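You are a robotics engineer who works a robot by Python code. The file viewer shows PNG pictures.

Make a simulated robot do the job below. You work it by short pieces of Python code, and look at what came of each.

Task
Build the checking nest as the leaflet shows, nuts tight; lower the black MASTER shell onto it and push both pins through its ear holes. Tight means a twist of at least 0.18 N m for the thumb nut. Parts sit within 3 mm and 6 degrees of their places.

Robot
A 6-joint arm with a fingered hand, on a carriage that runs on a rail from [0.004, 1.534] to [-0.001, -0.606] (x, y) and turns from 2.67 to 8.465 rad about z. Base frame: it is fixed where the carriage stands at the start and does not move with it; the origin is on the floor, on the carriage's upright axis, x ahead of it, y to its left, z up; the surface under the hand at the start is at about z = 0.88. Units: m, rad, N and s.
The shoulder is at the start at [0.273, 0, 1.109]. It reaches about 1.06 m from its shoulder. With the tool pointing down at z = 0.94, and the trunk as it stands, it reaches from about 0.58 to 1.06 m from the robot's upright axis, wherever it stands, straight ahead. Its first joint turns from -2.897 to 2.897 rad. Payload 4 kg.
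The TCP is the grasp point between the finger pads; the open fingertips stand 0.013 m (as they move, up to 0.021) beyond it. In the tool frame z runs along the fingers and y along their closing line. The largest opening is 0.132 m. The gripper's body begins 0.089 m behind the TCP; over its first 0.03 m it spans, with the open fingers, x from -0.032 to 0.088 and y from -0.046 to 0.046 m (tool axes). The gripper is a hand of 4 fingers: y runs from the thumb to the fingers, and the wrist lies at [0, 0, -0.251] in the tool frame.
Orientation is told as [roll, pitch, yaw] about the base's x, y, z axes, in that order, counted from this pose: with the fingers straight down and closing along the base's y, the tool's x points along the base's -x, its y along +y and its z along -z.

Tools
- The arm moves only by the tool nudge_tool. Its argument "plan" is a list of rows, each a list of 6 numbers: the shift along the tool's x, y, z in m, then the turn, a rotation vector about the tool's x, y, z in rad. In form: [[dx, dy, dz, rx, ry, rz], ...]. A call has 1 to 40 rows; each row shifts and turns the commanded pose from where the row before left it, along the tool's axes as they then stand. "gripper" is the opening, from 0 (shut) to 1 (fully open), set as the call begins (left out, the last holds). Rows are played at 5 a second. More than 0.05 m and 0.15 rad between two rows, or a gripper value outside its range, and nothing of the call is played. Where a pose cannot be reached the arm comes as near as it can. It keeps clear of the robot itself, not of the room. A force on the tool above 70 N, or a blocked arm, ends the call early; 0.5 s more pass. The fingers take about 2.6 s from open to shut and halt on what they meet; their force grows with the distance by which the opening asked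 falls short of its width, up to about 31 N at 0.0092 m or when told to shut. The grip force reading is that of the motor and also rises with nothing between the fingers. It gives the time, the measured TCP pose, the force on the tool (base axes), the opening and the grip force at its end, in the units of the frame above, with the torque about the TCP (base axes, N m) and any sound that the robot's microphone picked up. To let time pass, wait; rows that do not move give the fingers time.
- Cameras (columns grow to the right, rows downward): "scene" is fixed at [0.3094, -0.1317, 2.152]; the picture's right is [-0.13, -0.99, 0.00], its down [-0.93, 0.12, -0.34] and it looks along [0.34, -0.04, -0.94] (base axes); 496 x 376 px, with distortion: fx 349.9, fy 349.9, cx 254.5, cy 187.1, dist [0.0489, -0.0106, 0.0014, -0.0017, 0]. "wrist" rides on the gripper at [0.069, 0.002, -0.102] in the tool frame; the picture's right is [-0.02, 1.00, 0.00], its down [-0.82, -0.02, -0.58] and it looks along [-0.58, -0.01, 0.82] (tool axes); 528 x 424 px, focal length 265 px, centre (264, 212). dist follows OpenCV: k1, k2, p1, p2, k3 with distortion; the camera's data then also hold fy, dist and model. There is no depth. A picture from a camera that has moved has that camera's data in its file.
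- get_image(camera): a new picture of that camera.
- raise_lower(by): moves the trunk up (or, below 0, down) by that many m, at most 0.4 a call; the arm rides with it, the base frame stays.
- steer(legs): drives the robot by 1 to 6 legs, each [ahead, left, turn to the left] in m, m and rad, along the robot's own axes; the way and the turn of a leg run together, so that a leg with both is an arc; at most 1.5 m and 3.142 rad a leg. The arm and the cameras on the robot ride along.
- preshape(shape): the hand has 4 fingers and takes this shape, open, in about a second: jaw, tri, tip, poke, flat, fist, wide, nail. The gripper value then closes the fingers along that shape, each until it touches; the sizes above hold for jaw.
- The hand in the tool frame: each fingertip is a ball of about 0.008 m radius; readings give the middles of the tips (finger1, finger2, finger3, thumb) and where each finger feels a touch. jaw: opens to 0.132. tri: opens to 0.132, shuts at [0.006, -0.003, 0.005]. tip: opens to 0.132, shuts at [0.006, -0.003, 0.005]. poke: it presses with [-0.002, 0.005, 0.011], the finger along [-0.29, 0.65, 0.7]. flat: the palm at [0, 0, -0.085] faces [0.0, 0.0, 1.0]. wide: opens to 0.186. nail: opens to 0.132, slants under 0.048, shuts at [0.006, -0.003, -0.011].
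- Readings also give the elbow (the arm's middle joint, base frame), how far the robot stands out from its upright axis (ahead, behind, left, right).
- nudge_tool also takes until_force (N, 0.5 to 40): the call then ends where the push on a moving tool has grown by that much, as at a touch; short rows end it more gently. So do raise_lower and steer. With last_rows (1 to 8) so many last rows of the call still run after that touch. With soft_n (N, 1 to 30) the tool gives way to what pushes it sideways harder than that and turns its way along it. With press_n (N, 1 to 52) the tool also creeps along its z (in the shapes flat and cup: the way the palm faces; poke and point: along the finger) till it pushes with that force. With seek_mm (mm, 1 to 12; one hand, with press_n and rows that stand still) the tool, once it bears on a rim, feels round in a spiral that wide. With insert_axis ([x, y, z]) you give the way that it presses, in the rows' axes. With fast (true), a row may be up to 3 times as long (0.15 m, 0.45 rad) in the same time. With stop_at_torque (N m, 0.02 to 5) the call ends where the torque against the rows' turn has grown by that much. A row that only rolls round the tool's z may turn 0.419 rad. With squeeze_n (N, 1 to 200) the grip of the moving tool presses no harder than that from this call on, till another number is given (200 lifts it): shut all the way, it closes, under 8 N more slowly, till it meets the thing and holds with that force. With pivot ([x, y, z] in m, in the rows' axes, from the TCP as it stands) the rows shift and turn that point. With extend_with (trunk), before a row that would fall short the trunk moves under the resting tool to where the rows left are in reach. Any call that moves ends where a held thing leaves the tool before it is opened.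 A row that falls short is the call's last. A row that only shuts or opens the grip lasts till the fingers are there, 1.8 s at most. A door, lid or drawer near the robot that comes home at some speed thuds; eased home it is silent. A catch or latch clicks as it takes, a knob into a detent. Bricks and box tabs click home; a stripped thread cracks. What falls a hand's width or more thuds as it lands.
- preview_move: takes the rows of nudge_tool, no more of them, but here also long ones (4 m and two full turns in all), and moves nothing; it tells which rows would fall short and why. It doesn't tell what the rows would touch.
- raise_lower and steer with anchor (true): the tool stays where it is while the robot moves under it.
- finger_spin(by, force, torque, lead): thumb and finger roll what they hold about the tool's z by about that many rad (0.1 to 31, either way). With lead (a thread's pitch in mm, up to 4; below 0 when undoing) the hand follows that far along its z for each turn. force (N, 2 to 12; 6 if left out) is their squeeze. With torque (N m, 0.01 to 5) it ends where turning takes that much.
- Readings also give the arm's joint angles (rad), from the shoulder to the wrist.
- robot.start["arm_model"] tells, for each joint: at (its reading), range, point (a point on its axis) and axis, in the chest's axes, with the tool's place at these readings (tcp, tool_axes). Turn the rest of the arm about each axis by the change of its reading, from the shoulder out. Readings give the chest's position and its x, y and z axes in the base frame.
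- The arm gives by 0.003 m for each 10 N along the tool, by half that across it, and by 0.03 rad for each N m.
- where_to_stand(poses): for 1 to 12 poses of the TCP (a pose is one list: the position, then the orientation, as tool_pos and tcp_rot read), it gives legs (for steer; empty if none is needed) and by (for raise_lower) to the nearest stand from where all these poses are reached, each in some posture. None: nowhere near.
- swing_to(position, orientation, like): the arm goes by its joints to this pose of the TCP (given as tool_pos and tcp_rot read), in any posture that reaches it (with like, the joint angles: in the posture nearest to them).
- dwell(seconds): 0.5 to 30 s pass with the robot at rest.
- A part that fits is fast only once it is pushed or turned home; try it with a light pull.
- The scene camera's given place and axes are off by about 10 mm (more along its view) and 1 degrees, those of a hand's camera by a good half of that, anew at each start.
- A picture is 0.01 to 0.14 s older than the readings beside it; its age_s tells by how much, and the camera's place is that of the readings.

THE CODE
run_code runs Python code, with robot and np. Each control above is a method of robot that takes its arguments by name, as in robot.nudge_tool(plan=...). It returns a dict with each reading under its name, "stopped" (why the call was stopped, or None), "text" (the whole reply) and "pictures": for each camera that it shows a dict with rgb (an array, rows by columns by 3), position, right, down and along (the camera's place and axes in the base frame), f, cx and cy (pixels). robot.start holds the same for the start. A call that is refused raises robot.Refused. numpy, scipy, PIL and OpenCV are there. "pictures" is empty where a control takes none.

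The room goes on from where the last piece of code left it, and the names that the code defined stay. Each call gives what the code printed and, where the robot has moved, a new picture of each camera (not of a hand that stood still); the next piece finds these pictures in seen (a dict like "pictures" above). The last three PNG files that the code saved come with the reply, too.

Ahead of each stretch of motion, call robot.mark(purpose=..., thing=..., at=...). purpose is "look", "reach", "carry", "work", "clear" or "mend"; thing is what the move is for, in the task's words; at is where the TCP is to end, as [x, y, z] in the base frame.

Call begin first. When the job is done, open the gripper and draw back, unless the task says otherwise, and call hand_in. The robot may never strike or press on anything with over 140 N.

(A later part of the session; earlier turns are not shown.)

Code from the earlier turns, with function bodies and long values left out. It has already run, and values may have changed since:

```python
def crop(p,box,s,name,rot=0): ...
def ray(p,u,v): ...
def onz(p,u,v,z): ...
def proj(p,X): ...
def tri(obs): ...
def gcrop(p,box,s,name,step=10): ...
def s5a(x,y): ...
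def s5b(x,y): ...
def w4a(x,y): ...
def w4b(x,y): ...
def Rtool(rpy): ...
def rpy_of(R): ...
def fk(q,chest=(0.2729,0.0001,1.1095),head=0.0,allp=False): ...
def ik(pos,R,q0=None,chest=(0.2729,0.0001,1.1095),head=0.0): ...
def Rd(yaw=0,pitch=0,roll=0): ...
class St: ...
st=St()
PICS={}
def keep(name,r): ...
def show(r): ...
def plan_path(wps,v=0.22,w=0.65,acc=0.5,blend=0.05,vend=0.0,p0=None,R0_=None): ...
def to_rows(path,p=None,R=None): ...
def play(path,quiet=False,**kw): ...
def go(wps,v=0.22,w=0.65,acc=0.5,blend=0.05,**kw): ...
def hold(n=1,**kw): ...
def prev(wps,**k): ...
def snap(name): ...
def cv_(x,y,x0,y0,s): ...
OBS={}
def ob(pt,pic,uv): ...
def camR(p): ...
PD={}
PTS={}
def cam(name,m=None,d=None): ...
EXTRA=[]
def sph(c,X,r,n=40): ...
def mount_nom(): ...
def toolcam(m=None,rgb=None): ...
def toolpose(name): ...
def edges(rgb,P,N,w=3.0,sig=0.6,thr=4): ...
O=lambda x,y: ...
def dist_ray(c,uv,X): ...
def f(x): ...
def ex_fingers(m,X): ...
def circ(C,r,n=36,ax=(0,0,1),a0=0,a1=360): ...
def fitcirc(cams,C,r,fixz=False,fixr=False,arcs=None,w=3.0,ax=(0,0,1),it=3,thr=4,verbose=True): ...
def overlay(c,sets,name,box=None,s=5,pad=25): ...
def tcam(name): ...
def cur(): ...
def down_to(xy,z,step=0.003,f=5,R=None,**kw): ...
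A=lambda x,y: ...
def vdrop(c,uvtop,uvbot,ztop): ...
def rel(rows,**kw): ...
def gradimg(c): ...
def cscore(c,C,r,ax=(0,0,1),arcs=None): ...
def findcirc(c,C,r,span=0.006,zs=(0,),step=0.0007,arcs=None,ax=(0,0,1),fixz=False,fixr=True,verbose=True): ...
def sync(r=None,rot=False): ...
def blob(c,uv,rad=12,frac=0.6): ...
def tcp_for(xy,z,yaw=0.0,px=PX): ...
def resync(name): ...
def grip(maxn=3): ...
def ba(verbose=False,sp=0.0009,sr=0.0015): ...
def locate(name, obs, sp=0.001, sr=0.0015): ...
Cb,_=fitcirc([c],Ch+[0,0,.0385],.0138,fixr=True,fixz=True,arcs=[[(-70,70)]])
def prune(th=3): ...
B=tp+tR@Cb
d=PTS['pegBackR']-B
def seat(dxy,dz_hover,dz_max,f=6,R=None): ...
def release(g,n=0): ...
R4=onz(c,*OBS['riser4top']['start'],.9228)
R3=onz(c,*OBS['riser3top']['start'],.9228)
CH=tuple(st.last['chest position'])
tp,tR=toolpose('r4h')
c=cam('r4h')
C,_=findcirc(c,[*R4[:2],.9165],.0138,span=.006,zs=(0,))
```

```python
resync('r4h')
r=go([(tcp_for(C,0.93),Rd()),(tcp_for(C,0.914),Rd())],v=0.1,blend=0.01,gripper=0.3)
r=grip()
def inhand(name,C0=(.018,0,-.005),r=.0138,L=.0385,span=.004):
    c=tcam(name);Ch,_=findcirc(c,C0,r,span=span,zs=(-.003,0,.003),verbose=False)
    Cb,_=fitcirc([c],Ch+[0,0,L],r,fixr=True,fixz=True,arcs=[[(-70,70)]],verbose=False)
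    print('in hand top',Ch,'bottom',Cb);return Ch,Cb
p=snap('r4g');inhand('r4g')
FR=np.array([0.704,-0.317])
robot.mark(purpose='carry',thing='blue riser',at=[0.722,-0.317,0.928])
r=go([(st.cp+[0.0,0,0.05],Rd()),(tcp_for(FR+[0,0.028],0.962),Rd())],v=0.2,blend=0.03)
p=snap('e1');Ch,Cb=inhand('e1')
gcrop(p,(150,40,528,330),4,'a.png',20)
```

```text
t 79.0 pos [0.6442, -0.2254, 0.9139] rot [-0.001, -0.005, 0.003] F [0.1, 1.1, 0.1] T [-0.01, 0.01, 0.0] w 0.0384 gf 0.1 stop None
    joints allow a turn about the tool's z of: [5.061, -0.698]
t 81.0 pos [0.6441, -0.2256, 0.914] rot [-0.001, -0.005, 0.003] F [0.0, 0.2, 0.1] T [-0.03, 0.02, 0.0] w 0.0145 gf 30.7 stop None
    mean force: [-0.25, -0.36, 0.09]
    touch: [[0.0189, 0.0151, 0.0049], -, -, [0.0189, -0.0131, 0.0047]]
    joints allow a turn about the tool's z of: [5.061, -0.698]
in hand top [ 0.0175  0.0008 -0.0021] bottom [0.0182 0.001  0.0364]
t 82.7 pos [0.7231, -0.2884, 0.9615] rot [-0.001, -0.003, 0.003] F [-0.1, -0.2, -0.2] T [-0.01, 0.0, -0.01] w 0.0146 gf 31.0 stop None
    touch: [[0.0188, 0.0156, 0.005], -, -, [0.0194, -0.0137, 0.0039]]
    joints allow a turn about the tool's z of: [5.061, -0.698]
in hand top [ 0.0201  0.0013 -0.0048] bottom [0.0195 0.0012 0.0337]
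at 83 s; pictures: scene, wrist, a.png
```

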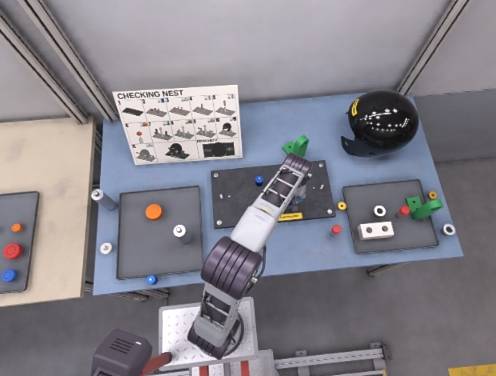

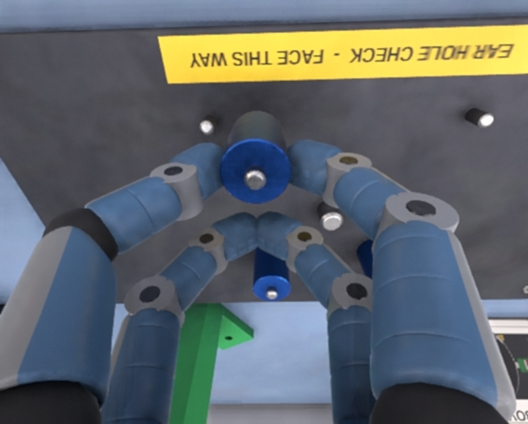

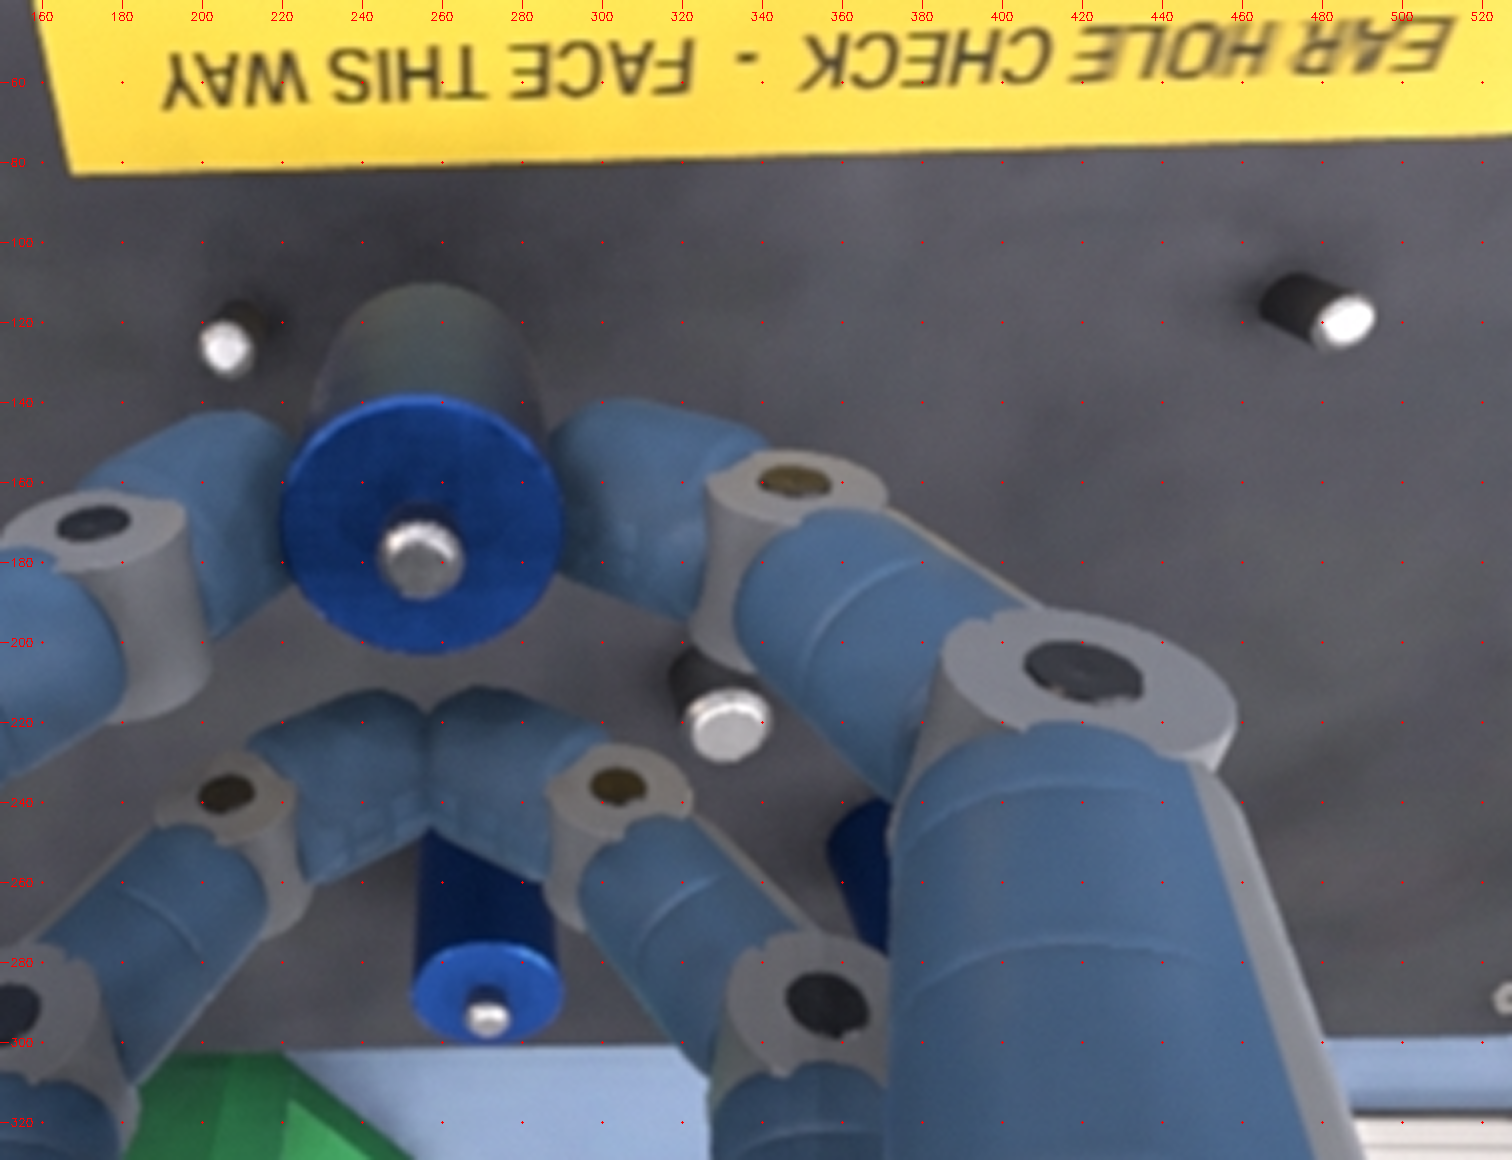

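```python
A=lambda x,y:cv_(x,y,150,40,4)
ob('pegFrontL','e1',A(1347,321));ob('centre','e1',A(727,727));ob('spigBR','e1',A(487,1019));ob('pegFrontR','e1',A(226,351));ob('label3','e1',A(72,175))
ba()
c=cam('e1');FR=onz(c,*A(226,351),.905);print(FR,PD['e1'],PTS['pegFrontL'])
tp,tR=toolpose('e1');d=FR-(tp+tR@Cb);print(d)
robot.mark(purpose='work',thing='blue riser',at=[0.723,-0.317,0.929])
p0=st.cp.copy()
r=go([(p0+[d[0],d[1],-0.004],Rd()),(p0+[d[0],d[1],d[2]+0.005],Rd())],v=0.1,blend=0.01)
r=seat([0,0],0.004,0.022)
p=snap('e2');c=cam('e2');C,_=findcirc(c,[*FR[:2],.933],.0138,span=.003,zs=(-.002,0,.002,.006,.01))
```

```text
[ 0.7039 -0.3171  0.905 ] [-0.0002  0.0003  0.     -0.0004 -0.0002 -0.0005] [ 0.7037 -0.1589  0.9058]
[ 0.0004 -0.0301 -0.0222]
t 84.0 pos [0.7236, -0.3174, 0.9449] rot [-0.001, -0.005, 0.003] F [-1.1, 0.5, 0.0] T [0.0, -0.02, -0.02] w 0.0146 gf 30.6 stop None
    touch: [[0.018, 0.0152, 0.0046], -, -, [0.0204, -0.0128, 0.0043]]
    joints allow a turn about the tool's z of: [5.236, -0.698]
t 86.2 pos [0.7225, -0.3178, 0.9288] rot [-0.001, -0.003, 0.003] F [0.1, 0.3, 1.0] T [-0.01, -0.01, -0.03] w 0.0147 gf 31.0 stop stopped in row 8: the force on the tool changed by as much as was asked; the commanded pose now lies on the row's line, as far along as the tool got
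    touch: [[0.0189, 0.0152, 0.0045], -, -, [0.0198, -0.0122, 0.0047]]
    joints allow a turn about the tool's z of: [5.236, -0.698]
    stopped in row 8: the force on the tool changed by as much as was asked; the commanded pose now lies on the row's line, as far along as the tool got
circle [ 0.7032 -0.3178  0.9333] dia 0.0276 med 0.14 n 47
at 86 s; pictures: scene, wrist
```

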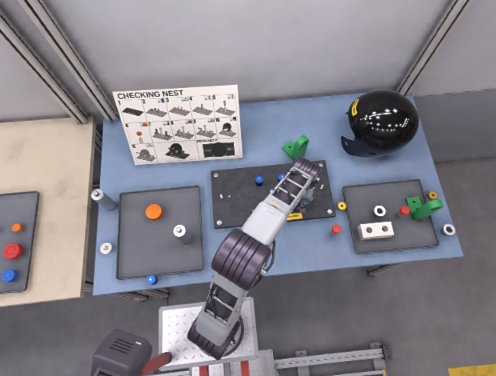

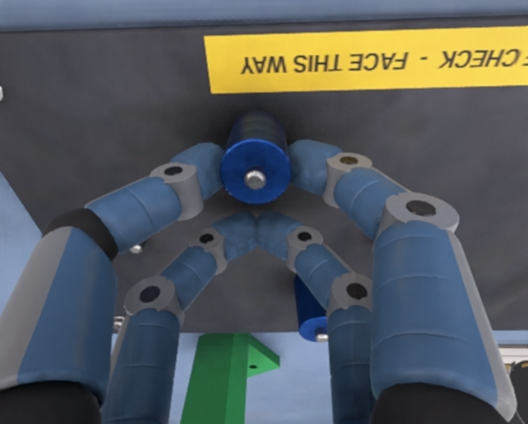

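```python
c=cam('start');c2=cam('low')
X,e=tri([(c,*w4b(340,603)),(c2,386.5,218)]);print('colB spigot',X,e)
CB,rb=fitcirc([c,c2],X-[0,0,.016],.02,w=4)
CBb,_=fitcirc([c,c2],[CB[0],CB[1],.88],rb,fixr=True,arcs=[[(130,270)],[(130,270)]],w=4)
overlay(c2,[circ(CB,rb),circ(CBb,rb),np.array([X])],'a.png',s=6)
overlay(c,[circ(CB,rb),circ(CBb,rb),np.array([X])],'b.png',s=8)
for P in [(0.62,0.0,1.09),(0.56,0.0,1.0),(0.55,0.09,1.09),(0.516,0.2,1.09),(0.539,-0.024,0.9),(0.539,-0.024,0.95),(0.52,-0.024,0.9)]: print(P,ik(np.array(P),Rd(),chest=CH))
```

```text
colB spigot [0.6392 0.0954 1.0029] [array([-0.3,  0.2]), array([ 0.4, -0.2])]
circle [0.6426 0.0985 0.9783] dia 0.0439 med 0.15 n 62
circle [0.6412 0.0965 0.8745] dia 0.0439 med 0.26 n 22
a.png box (305, 113, 429, 248) s 6
b.png box (288, 82, 383, 185) s 8
(0.62, 0.0, 1.09) (array([-0.0041, -0.2619,  2.0548, -0.0001,  1.3485, -1.5666]), np.float64(7.007279297250516e-13))
(0.56, 0.0, 1.0) (array([-0.0051, -0.3615,  2.3743, -0.0001,  1.1287, -1.5656]), np.float64(7.662831496184607e-08))
(0.55, 0.09, 1.09) (array([-0.3711, -0.3926,  2.1514, -0.0001,  1.3827, -1.1996]), np.float64(7.25388006341141e-10))
(0.516, 0.2, 1.09) (array([-0.7872, -0.3117,  2.0938, -0.0001,  1.3594, -0.7835]), np.float64(7.792717732613136e-13))
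(0.539, -0.024, 0.9) (array([ 0.1015, -0.2407,  2.5656, -0.0001,  0.8402, -1.6721]), np.float64(0.013234891355787511))
(0.539, -0.024, 0.95) (array([ 0.1015, -0.3565,  2.5151, -0.0001,  0.9829, -1.6721]), np.float64(1.4911957558807004e-07))
(0.52, -0.024, 0.9) (array([ 0.1108, -0.2703,  2.5656, -0.0001,  0.8906, -1.6814]), np.float64(0.025553784193268984))
at 86 s; pictures: a.png, b.png
```

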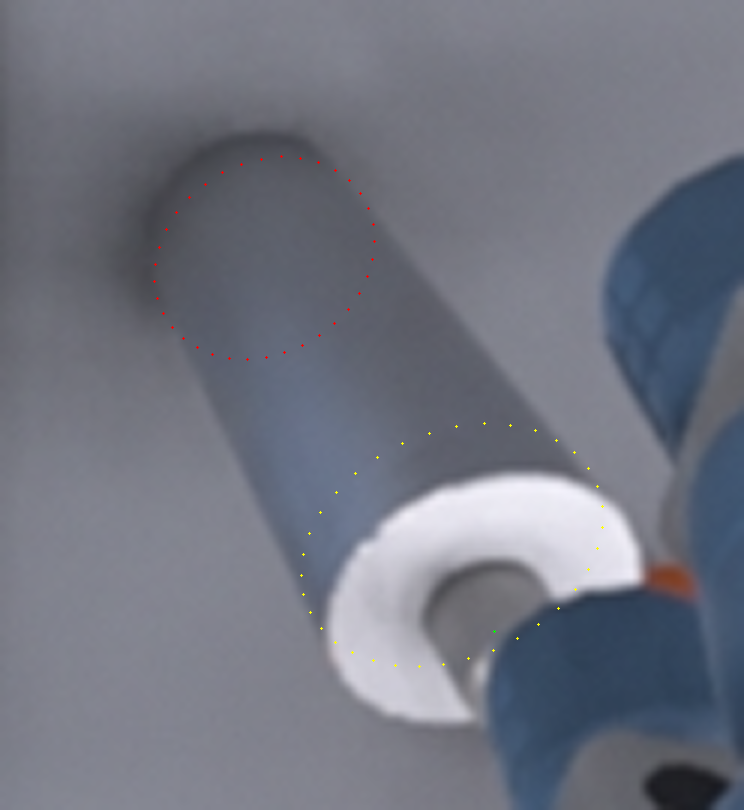

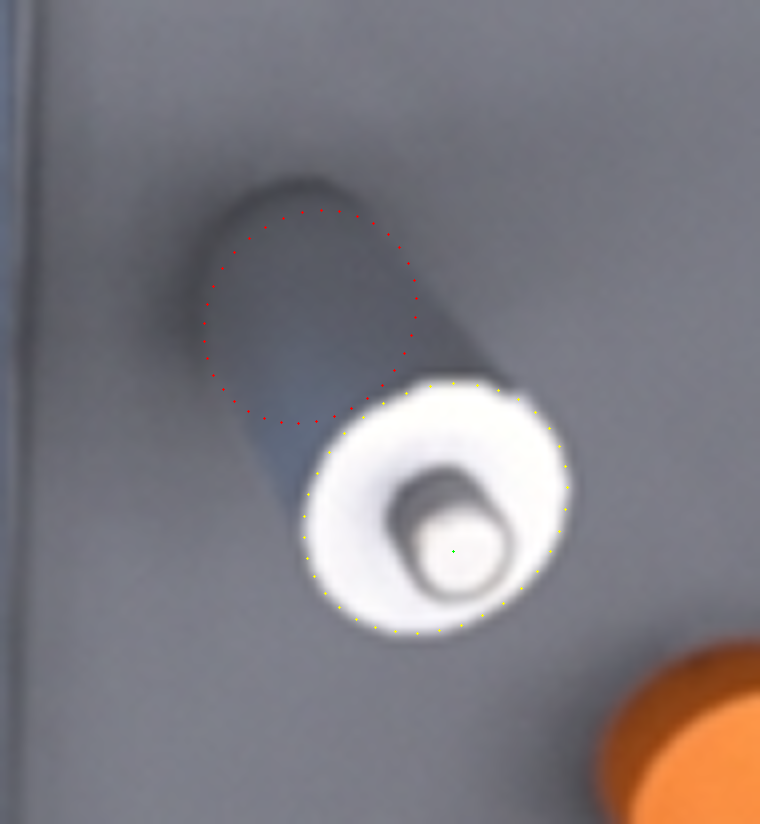

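```python
X,e=tri([(c,342.1,145),(c2,385.3,212)]);print(X,e)
CB,rb=fitcirc([c,c2],X,.02,w=3)
robot.mark(purpose='clear',thing='blue riser',at=[0.72,-0.317,0.99])
release(0.33)
robot.mark(purpose='reach',thing='blue riser',at=list(map(float,tcp_for(R3,0.914))))
r=go([(st.cp+[0,0,0.07],Rd()),((0.60,-0.06,1.08),Rd()),((0.53,0.19,1.08),Rd()),(tcp_for(R3,1.0),Rd()),(tcp_for(R3,0.955),Rd())],v=0.24,blend=0.06)
p=snap('r3h');tp,tR=toolpose('r3h');print(tp,rpy_of(tR),st.cp)
c=cam('r3h');C,_=findcirc(c,[*R3[:2],.9165],.0138,span=.008,zs=(0,));print(tR.T@(C-tp))
```

```text
[0.6303 0.0904 1.007 ] [array([ 0., -0.]), array([-0.,  0.])]
circle [0.6308 0.0899 1.008 ] dia 0.0399 med 0.17 n 82
t 92.2 pos [0.5149, 0.2054, 0.9521] rot [-0.001, -0.003, 0.003] F [0.5, 0.4, 0.4] T [0.0, 0.02, 0.01] w 0.0442 gf 0.0 stop None
    joints allow a turn about the tool's z of: [3.665, -2.094]
[0.5151 0.2052 0.9531] [-0.0016 -0.0016 -0.0002] [0.5163 0.2055 0.955 ]
circle [0.4976 0.2069 0.9156] dia 0.0276 med 0.14 n 47
[0.0176 0.0018 0.0375]
at 92 s; pictures: scene, wrist
```

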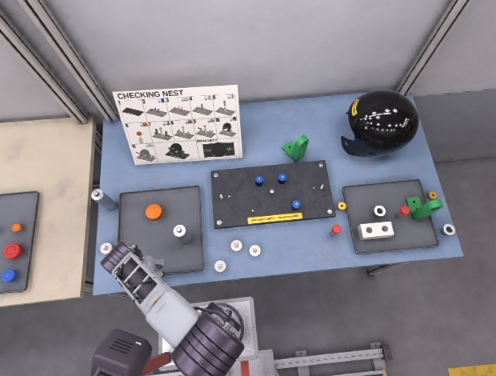

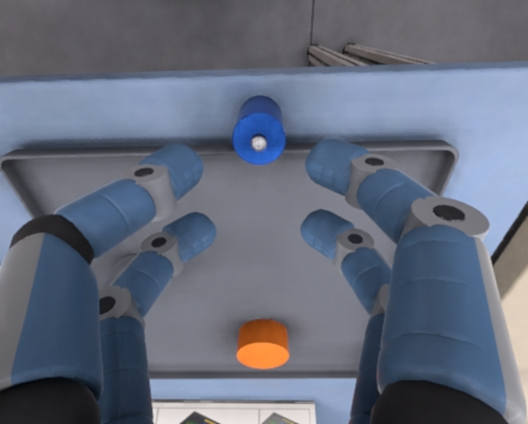

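```python
resync('r3h')
r=go([(tcp_for(C,0.93),Rd()),(tcp_for(C,0.914),Rd())],v=0.1,blend=0.01,gripper=0.3)
r=grip()
p=snap('r3g');inhand('r3g')
FL=PTS['pegFrontL'].copy()
robot.mark(purpose='carry',thing='blue riser',at=[0.722,-0.159,0.928])
r=go([(st.cp+[0.0,0,0.10],Rd()),((0.53,0.17,1.10),Rd()),((0.64,-0.03,1.10),Rd()),(tcp_for(FL[:2]+[0,0.028],1.0),Rd()),(tcp_for(FL[:2]+[0,0.028],0.962),Rd())],v=0.24,blend=0.06)
p=snap('f1');Ch,Cb=inhand('f1')
c=cam('f1');uv=blob(c,proj(c,FL)[0],14,.6);X=onz(c,*uv,.9055);print(uv,X,FL)
tp,tR=toolpose('f1');d=X-(tp+tR@Cb);print(d)
```

```text
t 93.2 pos [0.5157, 0.2061, 0.9139] rot [-0.001, -0.003, 0.003] F [0.1, 0.5, -0.4] T [0.03, 0.01, 0.0] w 0.0393 gf 0.0 stop None
    joints allow a turn about the tool's z of: [3.665, -2.094]
t 95.2 pos [0.5158, 0.2062, 0.9139] rot [-0.001, -0.005, 0.003] F [0.0, -0.7, 0.5] T [-0.02, 0.0, -0.01] w 0.0157 gf 31.4 stop None
    mean force: [0.1, -0.34, -0.5]
    touch: [[0.0185, 0.0152, 0.0047], -, -, [0.0195, -0.012, 0.0038]]
    joints allow a turn about the tool's z of: [3.665, -2.094]
in hand top [ 0.0204  0.0023 -0.0037] bottom [0.0192 0.0019 0.0348]
t 98.9 pos [0.7249, -0.1315, 0.9635] rot [-0.001, 0.001, 0.0] F [0.0, -0.7, -0.3] T [0.0, -0.01, 0.04] w 0.0156 gf 31.8 stop None
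    touch: [[0.0193, 0.016, 0.0049], -, -, [0.0182, -0.0114, 0.0044]]
    joints allow a turn about the tool's z of: [4.887, -1.047]
in hand top [ 0.0202  0.0028 -0.0041] bottom [0.0189 0.0022 0.0344]
[210.4665 123.0226] [ 0.7039 -0.1589  0.9055] [ 0.7037 -0.1589  0.9058]
[-0.0015 -0.029  -0.025 ]
at 99 s; pictures: scene, wrist
```

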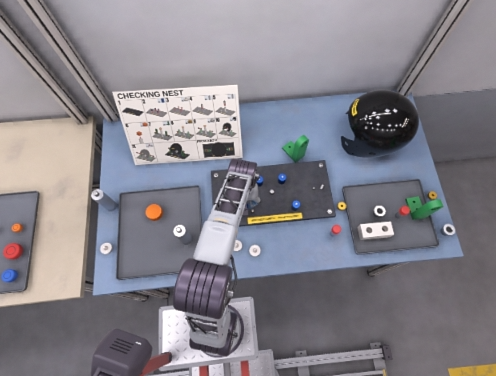

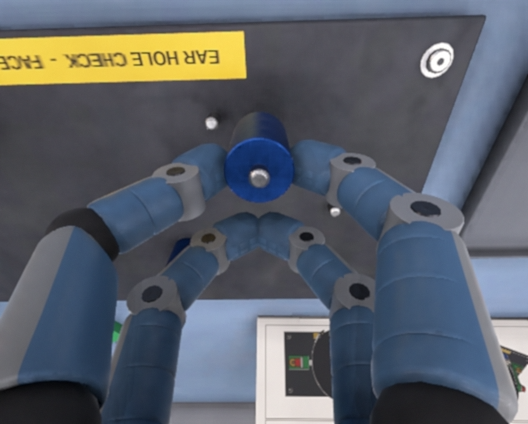

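```python
robot.mark(purpose='work',thing='blue riser',at=[0.723,-0.16,0.929])
p0=st.cp.copy()
r=go([(p0+[d[0],d[1],-0.004],Rd()),(p0+[d[0],d[1],d[2]+0.005],Rd())],v=0.1,blend=0.01)
r=seat([0,0],0.004,0.022)
p=snap('f2');c=cam('f2');C,_=findcirc(c,[*FL[:2],.933],.0138,span=.003,zs=(-.002,0,.002,.006,.01))
PAD={}
for k in('pad2','pad3','pad4'):
    PAD[k]=fitcirc([cam('start'),cam('low')],[*PTS[k][:2],.893],.022,w=4)
c=cam('r4h')
overlay(c,[circ(*PAD['pad2']),circ(*PAD['pad3']),circ([*PAD['pad2'][0][:2],.877],.022),circ([*PAD['pad3'][0][:2],.877],.022)],'a.png',box=(340,0,528,110),s=7)
c=cam('start');X=onz(c,*w4b(975,443),.893);print(X)
PAD['pad1']=fitcirc([c],X,.022,w=4,fixz=True)
overlay(c,[circ(*PAD['pad1']),circ([*PAD['pad1'][0][:2],.877],.022)],'b.png',s=10,pad=10)
```

```text
t 100.0 pos [0.7218, -0.1604, 0.9406] rot [-0.001, 0.001, 0.0] F [0.1, 0.2, -0.4] T [-0.03, -0.01, -0.06] w 0.0156 gf 30.8 stop None
    touch: [[0.0193, 0.0157, 0.0039], -, -, [0.018, -0.0111, 0.0041]]
    joints allow a turn about the tool's z of: [4.887, -1.047]
t 102.0 pos [0.7221, -0.16, 0.9289] rot [-0.001, 0.003, 0.0] F [-0.3, 0.2, 1.2] T [-0.02, 0.06, 0.02] w 0.0157 gf 31.1 stop stopped in row 7: the force on the tool changed by as much as was asked; the commanded pose now lies on the row's line, as far along as the tool got
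    touch: [[0.0189, 0.0162, 0.0038], -, -, [0.0174, -0.0123, 0.0046]]
    joints allow a turn about the tool's z of: [4.887, -1.047]
    stopped in row 7: the force on the tool changed by as much as was asked; the commanded pose now lies on the row's line, as far along as the tool got
circle [ 0.701  -0.1584  0.934 ] dia 0.0276 med 0.21 n 44
circle [ 0.5868 -0.0871  0.8894] dia 0.0397 med 0.08 n 92
circle [ 0.5623 -0.1509  0.8888] dia 0.0397 med 0.11 n 92
circle [ 0.5211 -0.0246  0.8916] dia 0.0394 med 0.12 n 92
a.png box (340, 0, 528, 110) s 7
[0.6259 0.3657 0.893 ]
circle [0.6273 0.3665 0.893 ] dia 0.0396 med 0.08 n 47
b.png box (470, 83, 527, 133) s 10
at 102 s; pictures: scene, wrist, a.png, b.png
```

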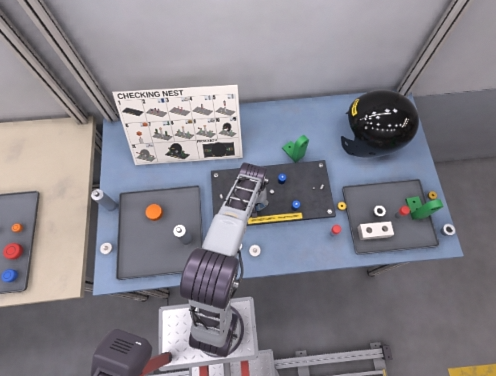

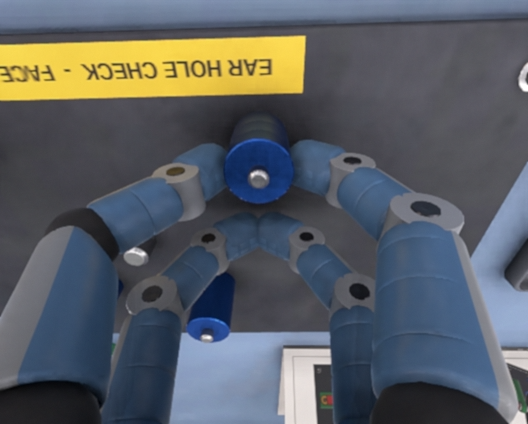

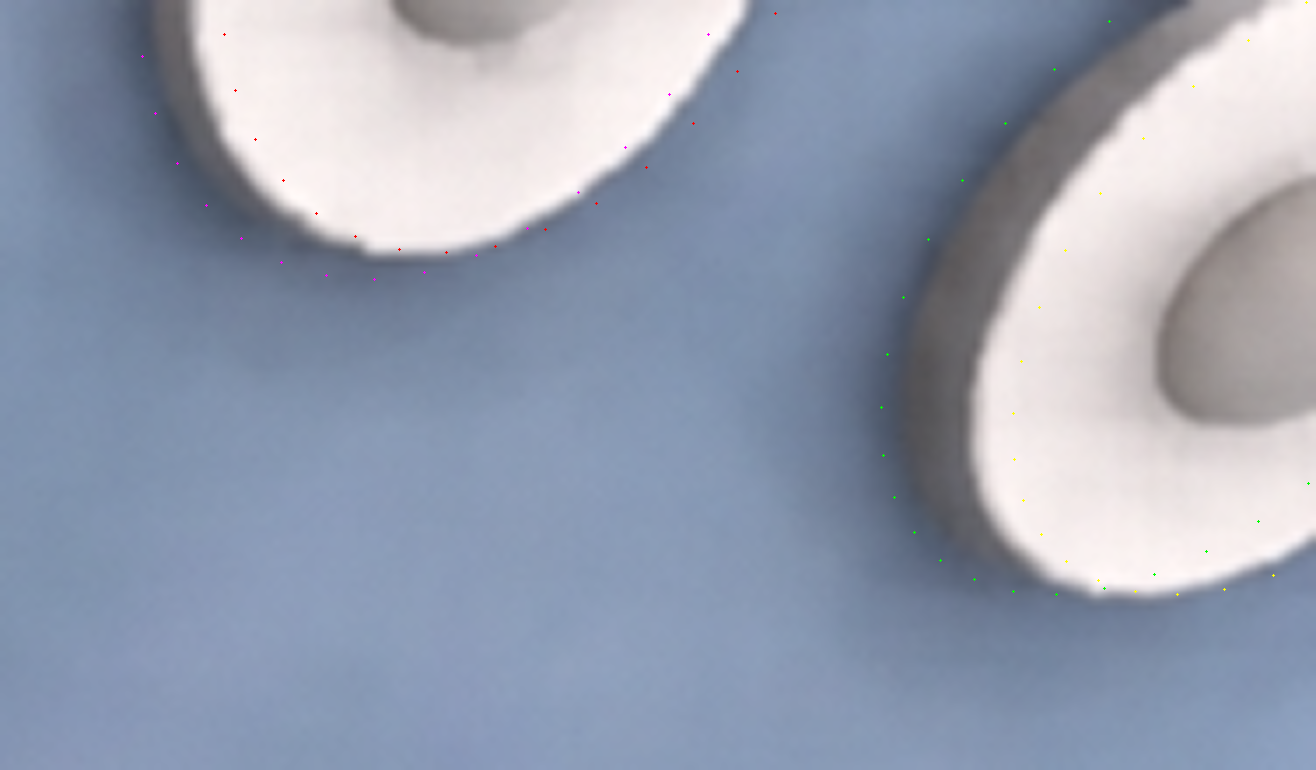

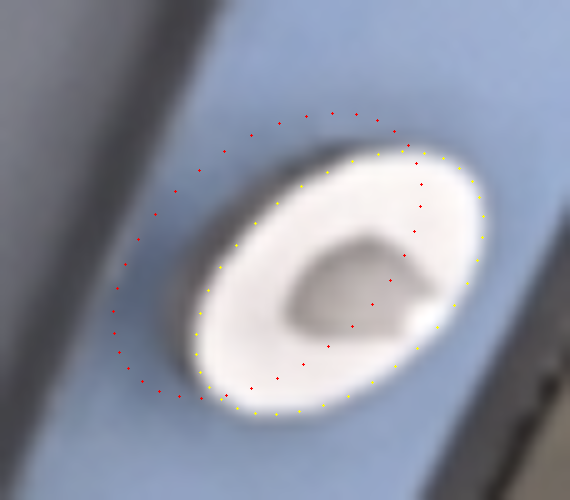

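```python
c=cam('r4h')
C2,r2=fitcirc([cam('start'),cam('low'),c],[.587,-.0875,.8865],.02,w=4)
C3,r3=fitcirc([cam('start'),cam('low'),c],[.5625,-.152,.8865],.02,w=4)
g=np.clip((c['rgb']/255.)**0.8*280,0,255).astype(np.uint8);c2=dict(c);c2['rgb']=g
overlay(c2,[np.r_[circ(C2,r2),circ(C3,r3)],np.r_[circ(C2-[0,0,.010],r2),circ(C3-[0,0,.01],r2)],np.r_[circ(C2-[0,0,.013],r2),circ(C3-[0,0,.013],r2)]],'a.png',box=(340,0,528,110),s=8)
crop(PICS['r1h'],(140,330,380,424),6,'b.png',2)
```

```text
circle [ 0.5873 -0.0879  0.8865] dia 0.0399 med 0.15 n 115
circle [ 0.5625 -0.152   0.8865] dia 0.0398 med 0.2 n 110
a.png box (340, 0, 528, 110) s 8
at 102 s; pictures: a.png, b.png
```

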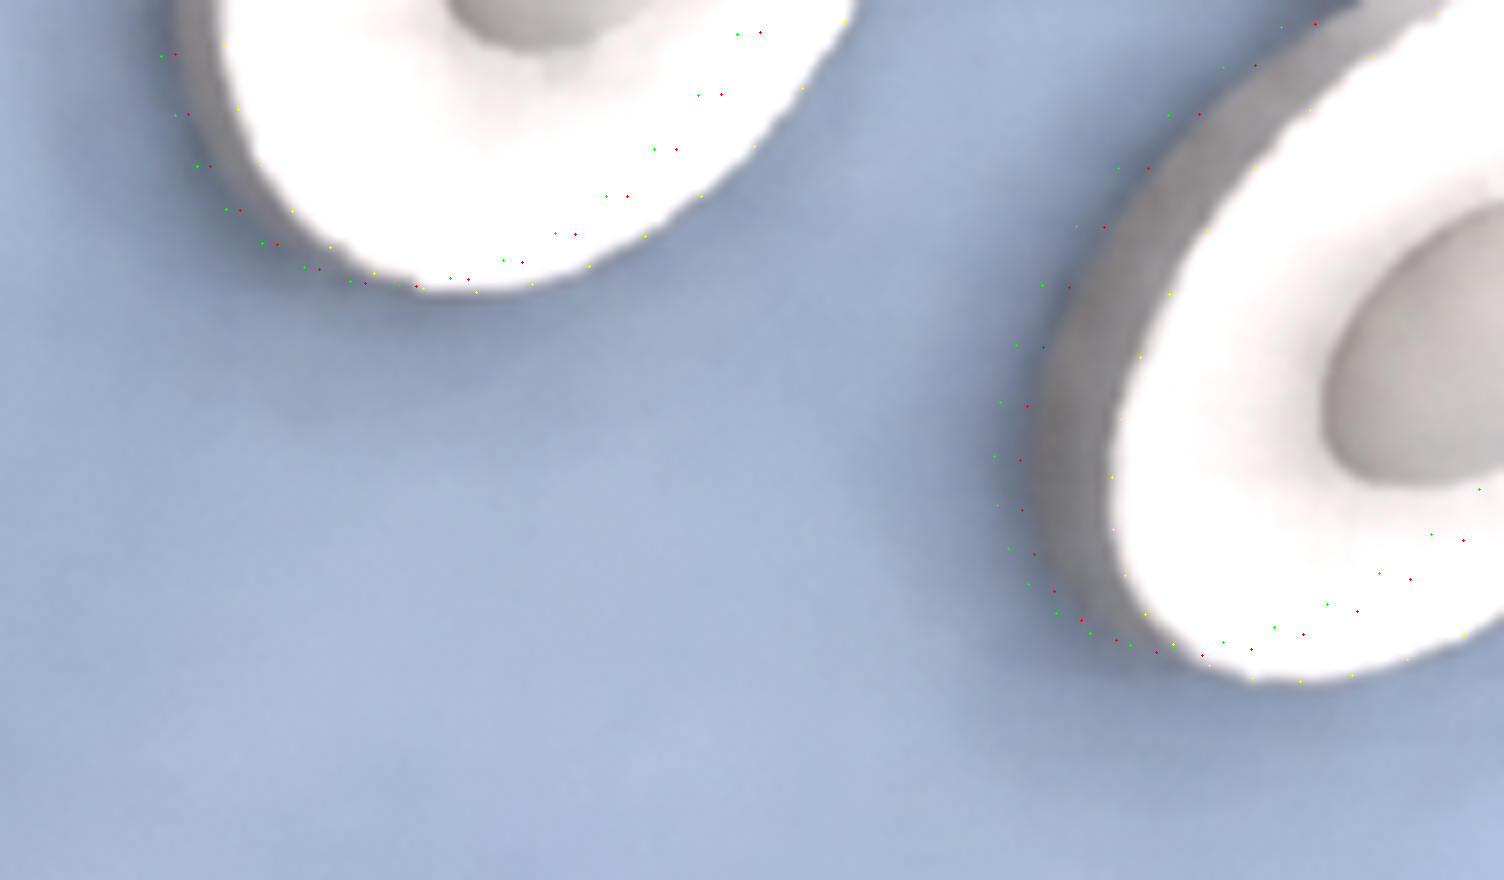

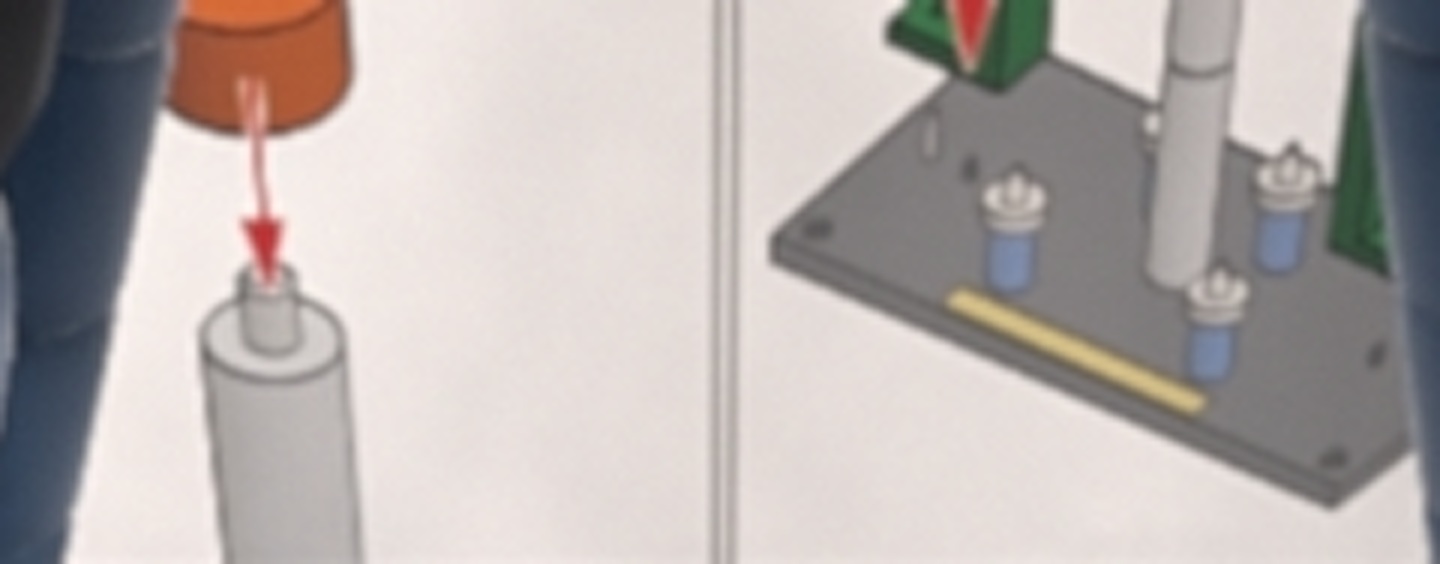

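```python
robot.mark(purpose='clear',thing='blue riser',at=[0.72,-0.16,0.98])
release(0.39)
robot.mark(purpose='reach',thing='white rest pad',at=[0.587,-0.088,0.894])
r=go([(st.cp+[0,0,0.055],Rd()),((C2[0],C2[1],0.98),Rd(0.6)),((C2[0],C2[1],0.94),Rd(0.6))],v=0.22,blend=0.035)
p=snap('p2h');tp,tR=toolpose('p2h');print(tp,rpy_of(tR),st.cp)
c=cam('p2h');C,rr=findcirc(c,C2,.02,span=.005,zs=(0,),fixz=True,fixr=False);print(tR.T@(C-tp))
overlay(c,[circ(C,rr)],'a.png',s=5,pad=50)
```

```text
t 106.1 pos [0.5856, -0.0874, 0.9409] rot [0.002, -0.003, 0.601] F [-0.3, 0.2, -0.2] T [-0.01, 0.03, -0.01] w 0.0518 gf 0.1 stop None
    joints allow a turn about the tool's z of: [5.411, -0.524]
[ 0.5864 -0.0878  0.9412] [ 0.0024 -0.0023  0.5982] [ 0.5873 -0.0879  0.94  ]
circle [ 0.5871 -0.0866  0.8865] dia 0.04 med 0.15 n 47
[-0.001   0.0004  0.0547]
a.png box (175, 76, 340, 237) s 5
at 106 s; pictures: scene, wrist, a.png
```

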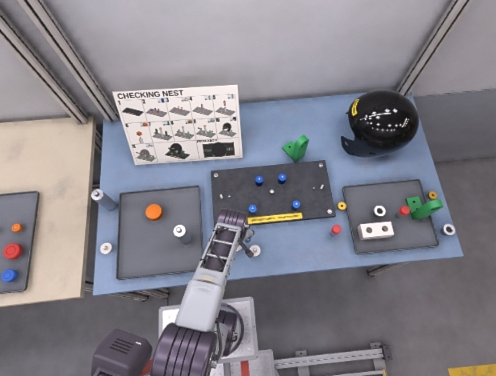

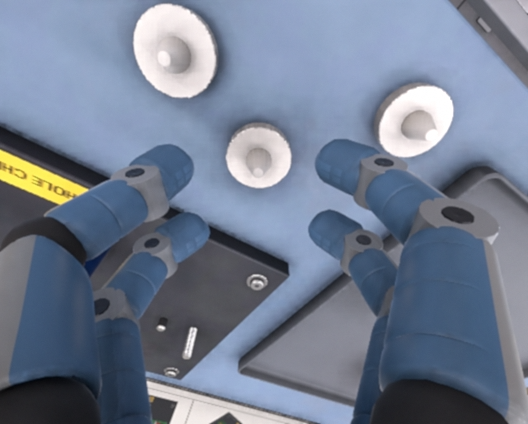

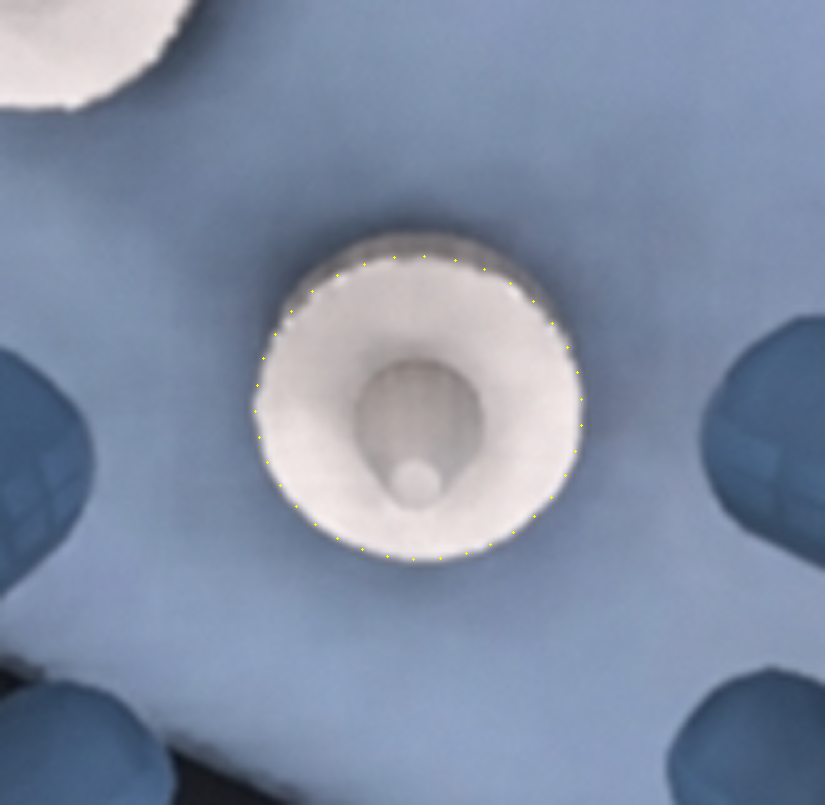

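```python
resync('p2h')
r=go([((C[0],C[1],0.90),Rd(0.6))],v=0.1)
r=down_to(st.cp[:2],0.889,step=0.002,f=2.5)
def grip(sq=200,maxn=4,g=0.0):
    r=hold(1,gripper=g,squeeze_n=sq,quiet=True)
    for i in range(maxn):
        if r['finger_force']>=0.6*min(sq,31): break
        r=hold(1,quiet=True)
    show(r);return r
r=grip(10);print(r['fingertips'])
p=snap('p2g');c=tcam('p2g');Ch,_=findcirc(c,[0,0,.007],.02,span=.002,zs=(-.002,0,.002))
overlay(c,[circ(Ch,.02)],'a.png',s=5,pad=40)
```

```text
t 107.3 pos [0.588, -0.0884, 0.9] rot [-0.005, 0.001, 0.601] F [-0.8, 0.5, -0.2] T [-0.03, 0.01, -0.01] w 0.0518 gf 0.1 stop None
    joints allow a turn about the tool's z of: [5.411, -0.524]
t 108.9 pos [0.5879, -0.0885, 0.8942] rot [-0.005, 0.001, 0.601] F [0.1, 0.7, 0.7] T [0.02, -0.02, 0.05] w 0.0526 gf 0.1 stop stopped in row 5: the force on the tool changed by as much as was asked; the commanded pose now lies on the row's line, as far along as the tool got
    touch: [-, [-0.0202, 0.0338, 0.0147], -, -]
    joints allow a turn about the tool's z of: [5.411, -0.524]
    stopped in row 5: the force on the tool changed by as much as was asked; the commanded pose now lies on the row's line, as far along as the tool got
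t 110.6 pos [0.5878, -0.0885, 0.894] rot [-0.005, 0.001, 0.601] F [0.8, -0.3, -0.3] T [0.0, 0.01, -0.01] w 0.0208 gf 7.3 stop None
    mean force: [0.06, -0.05, 0.46]
    touch: [[0.0145, 0.0145, 0.0048], [-0.0143, 0.0137, 0.0048], [-0.0137, -0.0117, 0.0054], [0.0153, -0.0127, 0.0046]]
    joints allow a turn about the tool's z of: [5.411, -0.524]
[[0.0176, 0.0195, 0.0052], [-0.0178, 0.0168, 0.004], [-0.0175, -0.0159, 0.0055], [0.0183, -0.0173, 0.0057]]
circle [-0.0006  0.0008  0.0084] dia 0.04 med 0.4 n 38
a.png box (174, 120, 339, 272) s 5
at 111 s; pictures: scene, wrist, a.png
```

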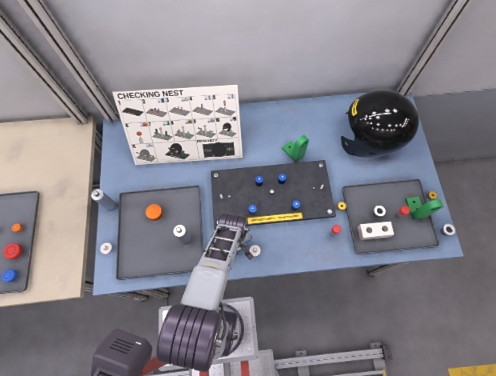

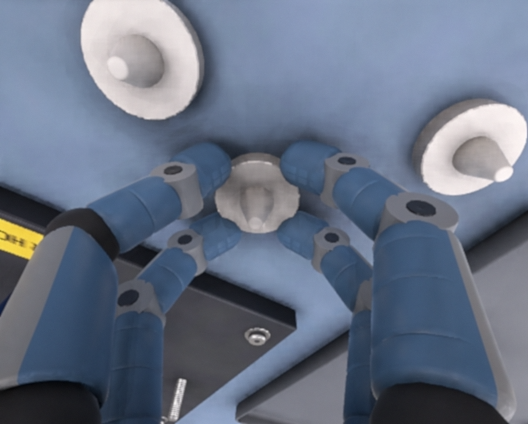

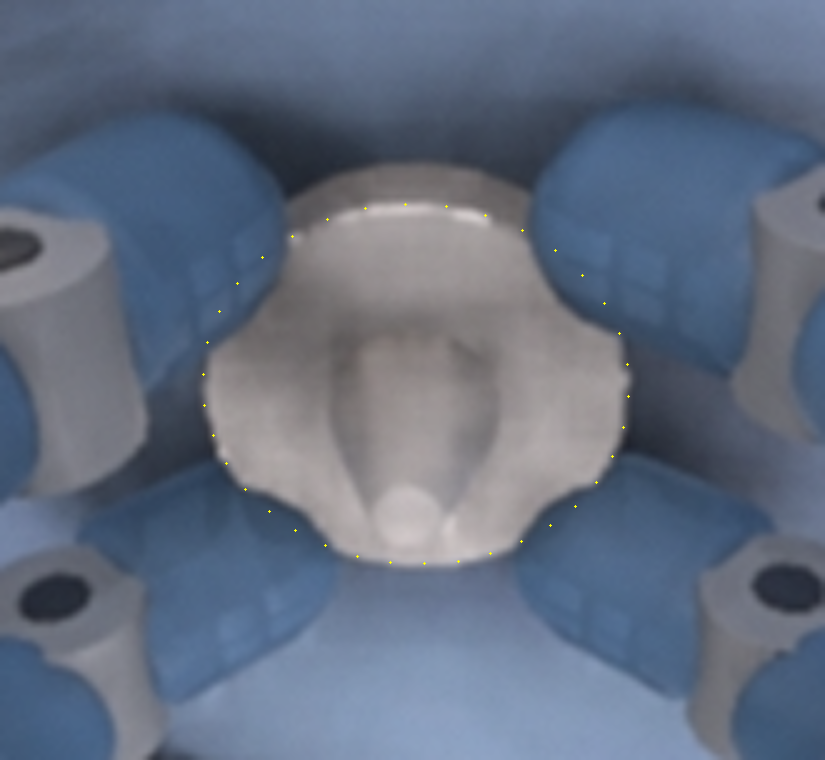

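```python
MT=np.array([-.0012,.0037,.0022])
def ex_fingers(m,X):
    c=toolcam(m);r=list((st.MR@m[3:6]-MT)/[.0005,.003,.0003])
    o1,d1=ray(c,453.9,165.1);o2,d2=ray(c,51.5,174.9)
    X1=o1+d1*(-0.017-o1[2])/d1[2];X2=o2+d2*(-0.017-o2[2])/d2[2]
    return r+[(X1[1]+X2[1])/0.0006,(X1[0]-X2[0])/0.0008]
EXTRA[:]=[ex_fingers]
ba()
def addblob(k,n,X=None,rad=10,frac=.55):
    c=cam(n);X=PTS[k] if X is None else X;uv0=proj(c,X)[0];uv=blob(c,uv0,rad,frac);print(k,n,uv.round(1),(uv-uv0).round(1));ob(k,n,uv)
for n in('d2','d3','r4h','f2'): addblob('spigBL',n,rad=14 if n[0]=='d' else 8,frac=.45)
for n in('r4h','e2'): addblob('spigBR',n,X=np.array([.813,-.2825,.9425]),rad=8,frac=.45)
for n in('d2','d3','r4h'): addblob('centre',n,rad=32 if n[0]=='d' else 12,frac=.8)
ba();prune(2.5);ba(True)
robot.mark(purpose='carry',thing='white rest pad',at=[0.813,-0.2825,0.951])
r=go([(st.cp+[0,0,0.025],Rd(0.6))],v=0.06)
print(r['fingertips'])
```

```text
spigBL d2 [495.2 169.8] [-5.7 -5.8]
spigBL d3 [488.3 166. ] [-0.9 -4. ]
spigBL r4h [301.7 359.1] [-0.8 -1.2]
spigBL f2 [207.6 337. ] [ 0.8 -4.6]
spigBR r4h [203.1 359.7] [ 1.3 -2.2]
spigBR e2 [322.7 336.3] [ 0.9 -4.6]
centre d2 [373.2  28.9] [-2.2  0.8]
centre d3 [369.7  27.8] [1.7 0.7]
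centre r4h [254.6 298.9] [ 3.4 -2.4]
mount [-0.0046 -0.0064  0.0032  0.0043 -0.0004  0.0024] rms 0.263442136081523
screwTL [ 0.8662 -0.0337  0.9002] 6 0.54
screwBL [ 0.6749 -0.0328  0.9026] 2 0.03
centre [ 0.7702 -0.238   0.9119] 18 2.37
pegBackL [ 0.8131 -0.1944  0.9093] 4 0.12
pegBackR [ 0.8131 -0.2818  0.9075] 12 0.78
pegFrontL [ 0.7031 -0.1586  0.9085] 4 0.17
dowelL [ 0.7707 -0.0785  0.9048] 5 0.3
studL [ 0.771  -0.0485  0.9227] 4 0.31
riser1top [0.8934 0.1876 0.9265] 3 0.15
riser2top [0.8719 0.0465 0.9259] 3 0.14
pad2 [ 0.5841 -0.0848  0.9153] 2 0.05
pad3 [ 0.5595 -0.1455  0.9182] 2 0.14
pad4 [ 0.5201 -0.0238  0.9156] 2 0.09
leafBR [ 0.9326 -0.1434  0.8864] 3 0.35
cornerTL [ 0.8846 -0.0149  0.8957] 5 0.43
label1 [ 0.6581 -0.135   0.8995] 2 0.24
label2 [ 0.6823 -0.1363  0.8974] 2 0.16
spigBL [ 0.8131 -0.1953  0.9415] 6 1.05
spigBR [ 0.8099 -0.2817  0.9428] 3 0.12
t 111.6 pos [0.5873, -0.0868, 0.9204] rot [-0.008, 0.002, 0.599] F [0.2, 0.4, -0.3] T [0.0, -0.01, -0.01] w 0.02 gf 7.1 stop None
    touch: [[0.014, 0.0147, 0.0049], [-0.0152, 0.0126, 0.0051], [-0.0143, -0.0112, 0.0051], [0.0161, -0.0123, 0.0051]]
    joints allow a turn about the tool's z of: [5.411, -0.524]
[[0.0176, 0.0195, 0.0052], [-0.0178, 0.0168, 0.004], [-0.0175, -0.0159, 0.0055], [0.019, -0.0156, 0.0058]]
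at 112 s; pictures: scene, wrist
```

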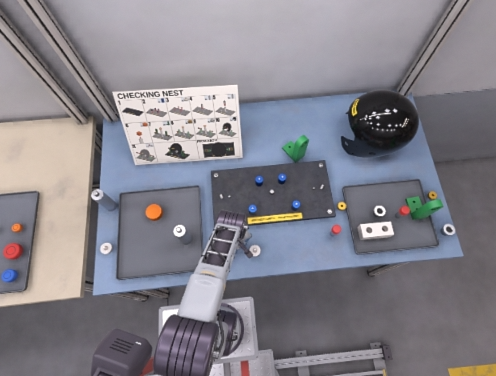

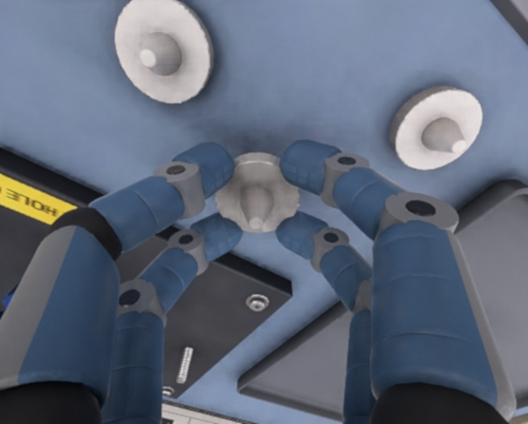

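```python
RAD=dict(topBL=.0138,topBR=.0138,topFL=.0138,topFR=.0138,centre=.0062)
PTS['topBL']=np.r_[PTS['pegBackL'][:2],.9365];PTS['topBR']=np.r_[PTS['pegBackR'][:2],.9365];PTS['topFL']=np.r_[PTS['pegFrontL'][:2],.9365];PTS['topFR']=np.array([.7032,-.3168,.9365])
def addcirc(k,n,span=.003):
    c=cam(n);C,_=findcirc(c,PTS[k],RAD[k],span=span,fixz=True,fixr=False,verbose=False)
    print(k,n,'off',(C-PTS[k])[:2],'r',round(_,4),'score',round(cscore(c,C,_),1));
    if abs(_-RAD[k])<0.0012: ob(k,n,proj(c,C)[0])
for k in('spigBL','spigBR'): OBS.pop(k);PTS.pop(k)
for n in('c13','d1','d2','d3','r4h','f2'): addcirc('topBL',n)
for n in('e1','r4h'): addcirc('topBR',n)
for n in list(OBS['centre']):
    if n not in('start','r4h'): addcirc('centre',n,.0015)
OBS['centre'].pop('r4h')
ba();prune(2.5);print({k:PTS[k] for k in RAD})
r=go([((0.60,-0.10,0.985),Rd(0.5)),((*PTS['topBR'][:2],0.985),Rd()),((*PTS['topBR'][:2],0.966),Rd())],v=0.2,blend=0.03)
p=snap('g1');c=tcam('g1');Ch,_=findcirc(c,[0,0,.005],.02,span=.002,zs=(-.002,0,.002))
addcirc('centre','g1');addcirc('topBL','g1')
```

```text
topBL c13 off [-0.0009 -0.0007] r 0.0135 score 13.2
topBL d1 off [ 0.0007 -0.0013] r 0.0137 score 14.0
topBL d2 off [ 0.0015 -0.0008] r 0.0138 score 13.8
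topBL d3 off [ 0.0012 -0.0011] r 0.0138 score 13.9
topBL r4h off [ 0.0007 -0.002 ] r 0.014 score 14.0
topBL f2 off [ 0.0001 -0.0018] r 0.0141 score 13.7
topBR e1 off [-0.0018  0.0004] r 0.014 score 13.7
topBR r4h off [-0.0002 -0.0006] r 0.0141 score 14.0
centre c1 off [-0.0004 -0.0003] r 0.0061 score 14.0
centre c2 off [-0.0001 -0.0003] r 0.0061 score 14.0
centre c3 off [-0.0001 -0.0005] r 0.0061 score 13.7
centre c4 off [ 0.0003 -0.0005] r 0.0061 score 13.1
centre c6 off [-0.0001 -0.0004] r 0.0061 score 13.4
centre c7 off [-0.0002 -0.0003] r 0.0061 score 13.7
centre c8 off [-0.0003 -0.0003] r 0.0061 score 13.7
centre c9 off [-0.0002 -0.0003] r 0.0061 score 13.9
centre c10 off [-0.0003 -0.0002] r 0.0061 score 13.8
centre c11 off [-0.0002 -0.0003] r 0.0061 score 13.6
centre c12 off [-0.0002 -0.0003] r 0.006 score 13.5
centre c13 off [-0.0002 -0.0004] r 0.006 score 13.7
centre d1 off [0.     0.0003] r 0.0059 score 14.0
centre e1 off [0.0012 0.0005] r 0.0066 score 14.0
centre d2 off [0.0008 0.0002] r 0.0061 score 14.0
centre d3 off [0.0002 0.0004] r 0.0059 score 14.0
{'topBL': array([ 0.8136, -0.1949,  0.9351]), 'topBR': array([ 0.8125, -0.2812,  0.9355]), 'topFL': array([ 0.7031, -0.1586,  0.9365]), 'topFR': array([ 0.7032, -0.3168,  0.9365]), 'centre': array([ 0.7698, -0.2382,  0.9134])}
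t 114.4 pos [0.8128, -0.2787, 0.9684] rot [-0.004, 0.007, 0.004] F [0.9, 0.1, -0.5] T [0.03, -0.01, 0.0] w 0.0198 gf 6.9 stop None
    touch: [[0.0147, 0.015, 0.0117], [-0.0146, 0.0105, 0.0103], [-0.0145, -0.012, 0.0102], [0.0143, -0.0166, 0.0124]]
    joints allow a turn about the tool's z of: [5.061, -0.873]
circle [0.0019 0.0019 0.0059] dia 0.04 med 0.32 n 21
centre g1 off [ 0.0005 -0.0008] r 0.0058 score 14.0
topBL g1 off [ 0.0002 -0.0011] r 0.0137 score 12.8
at 114 s; pictures: scene, wrist
```

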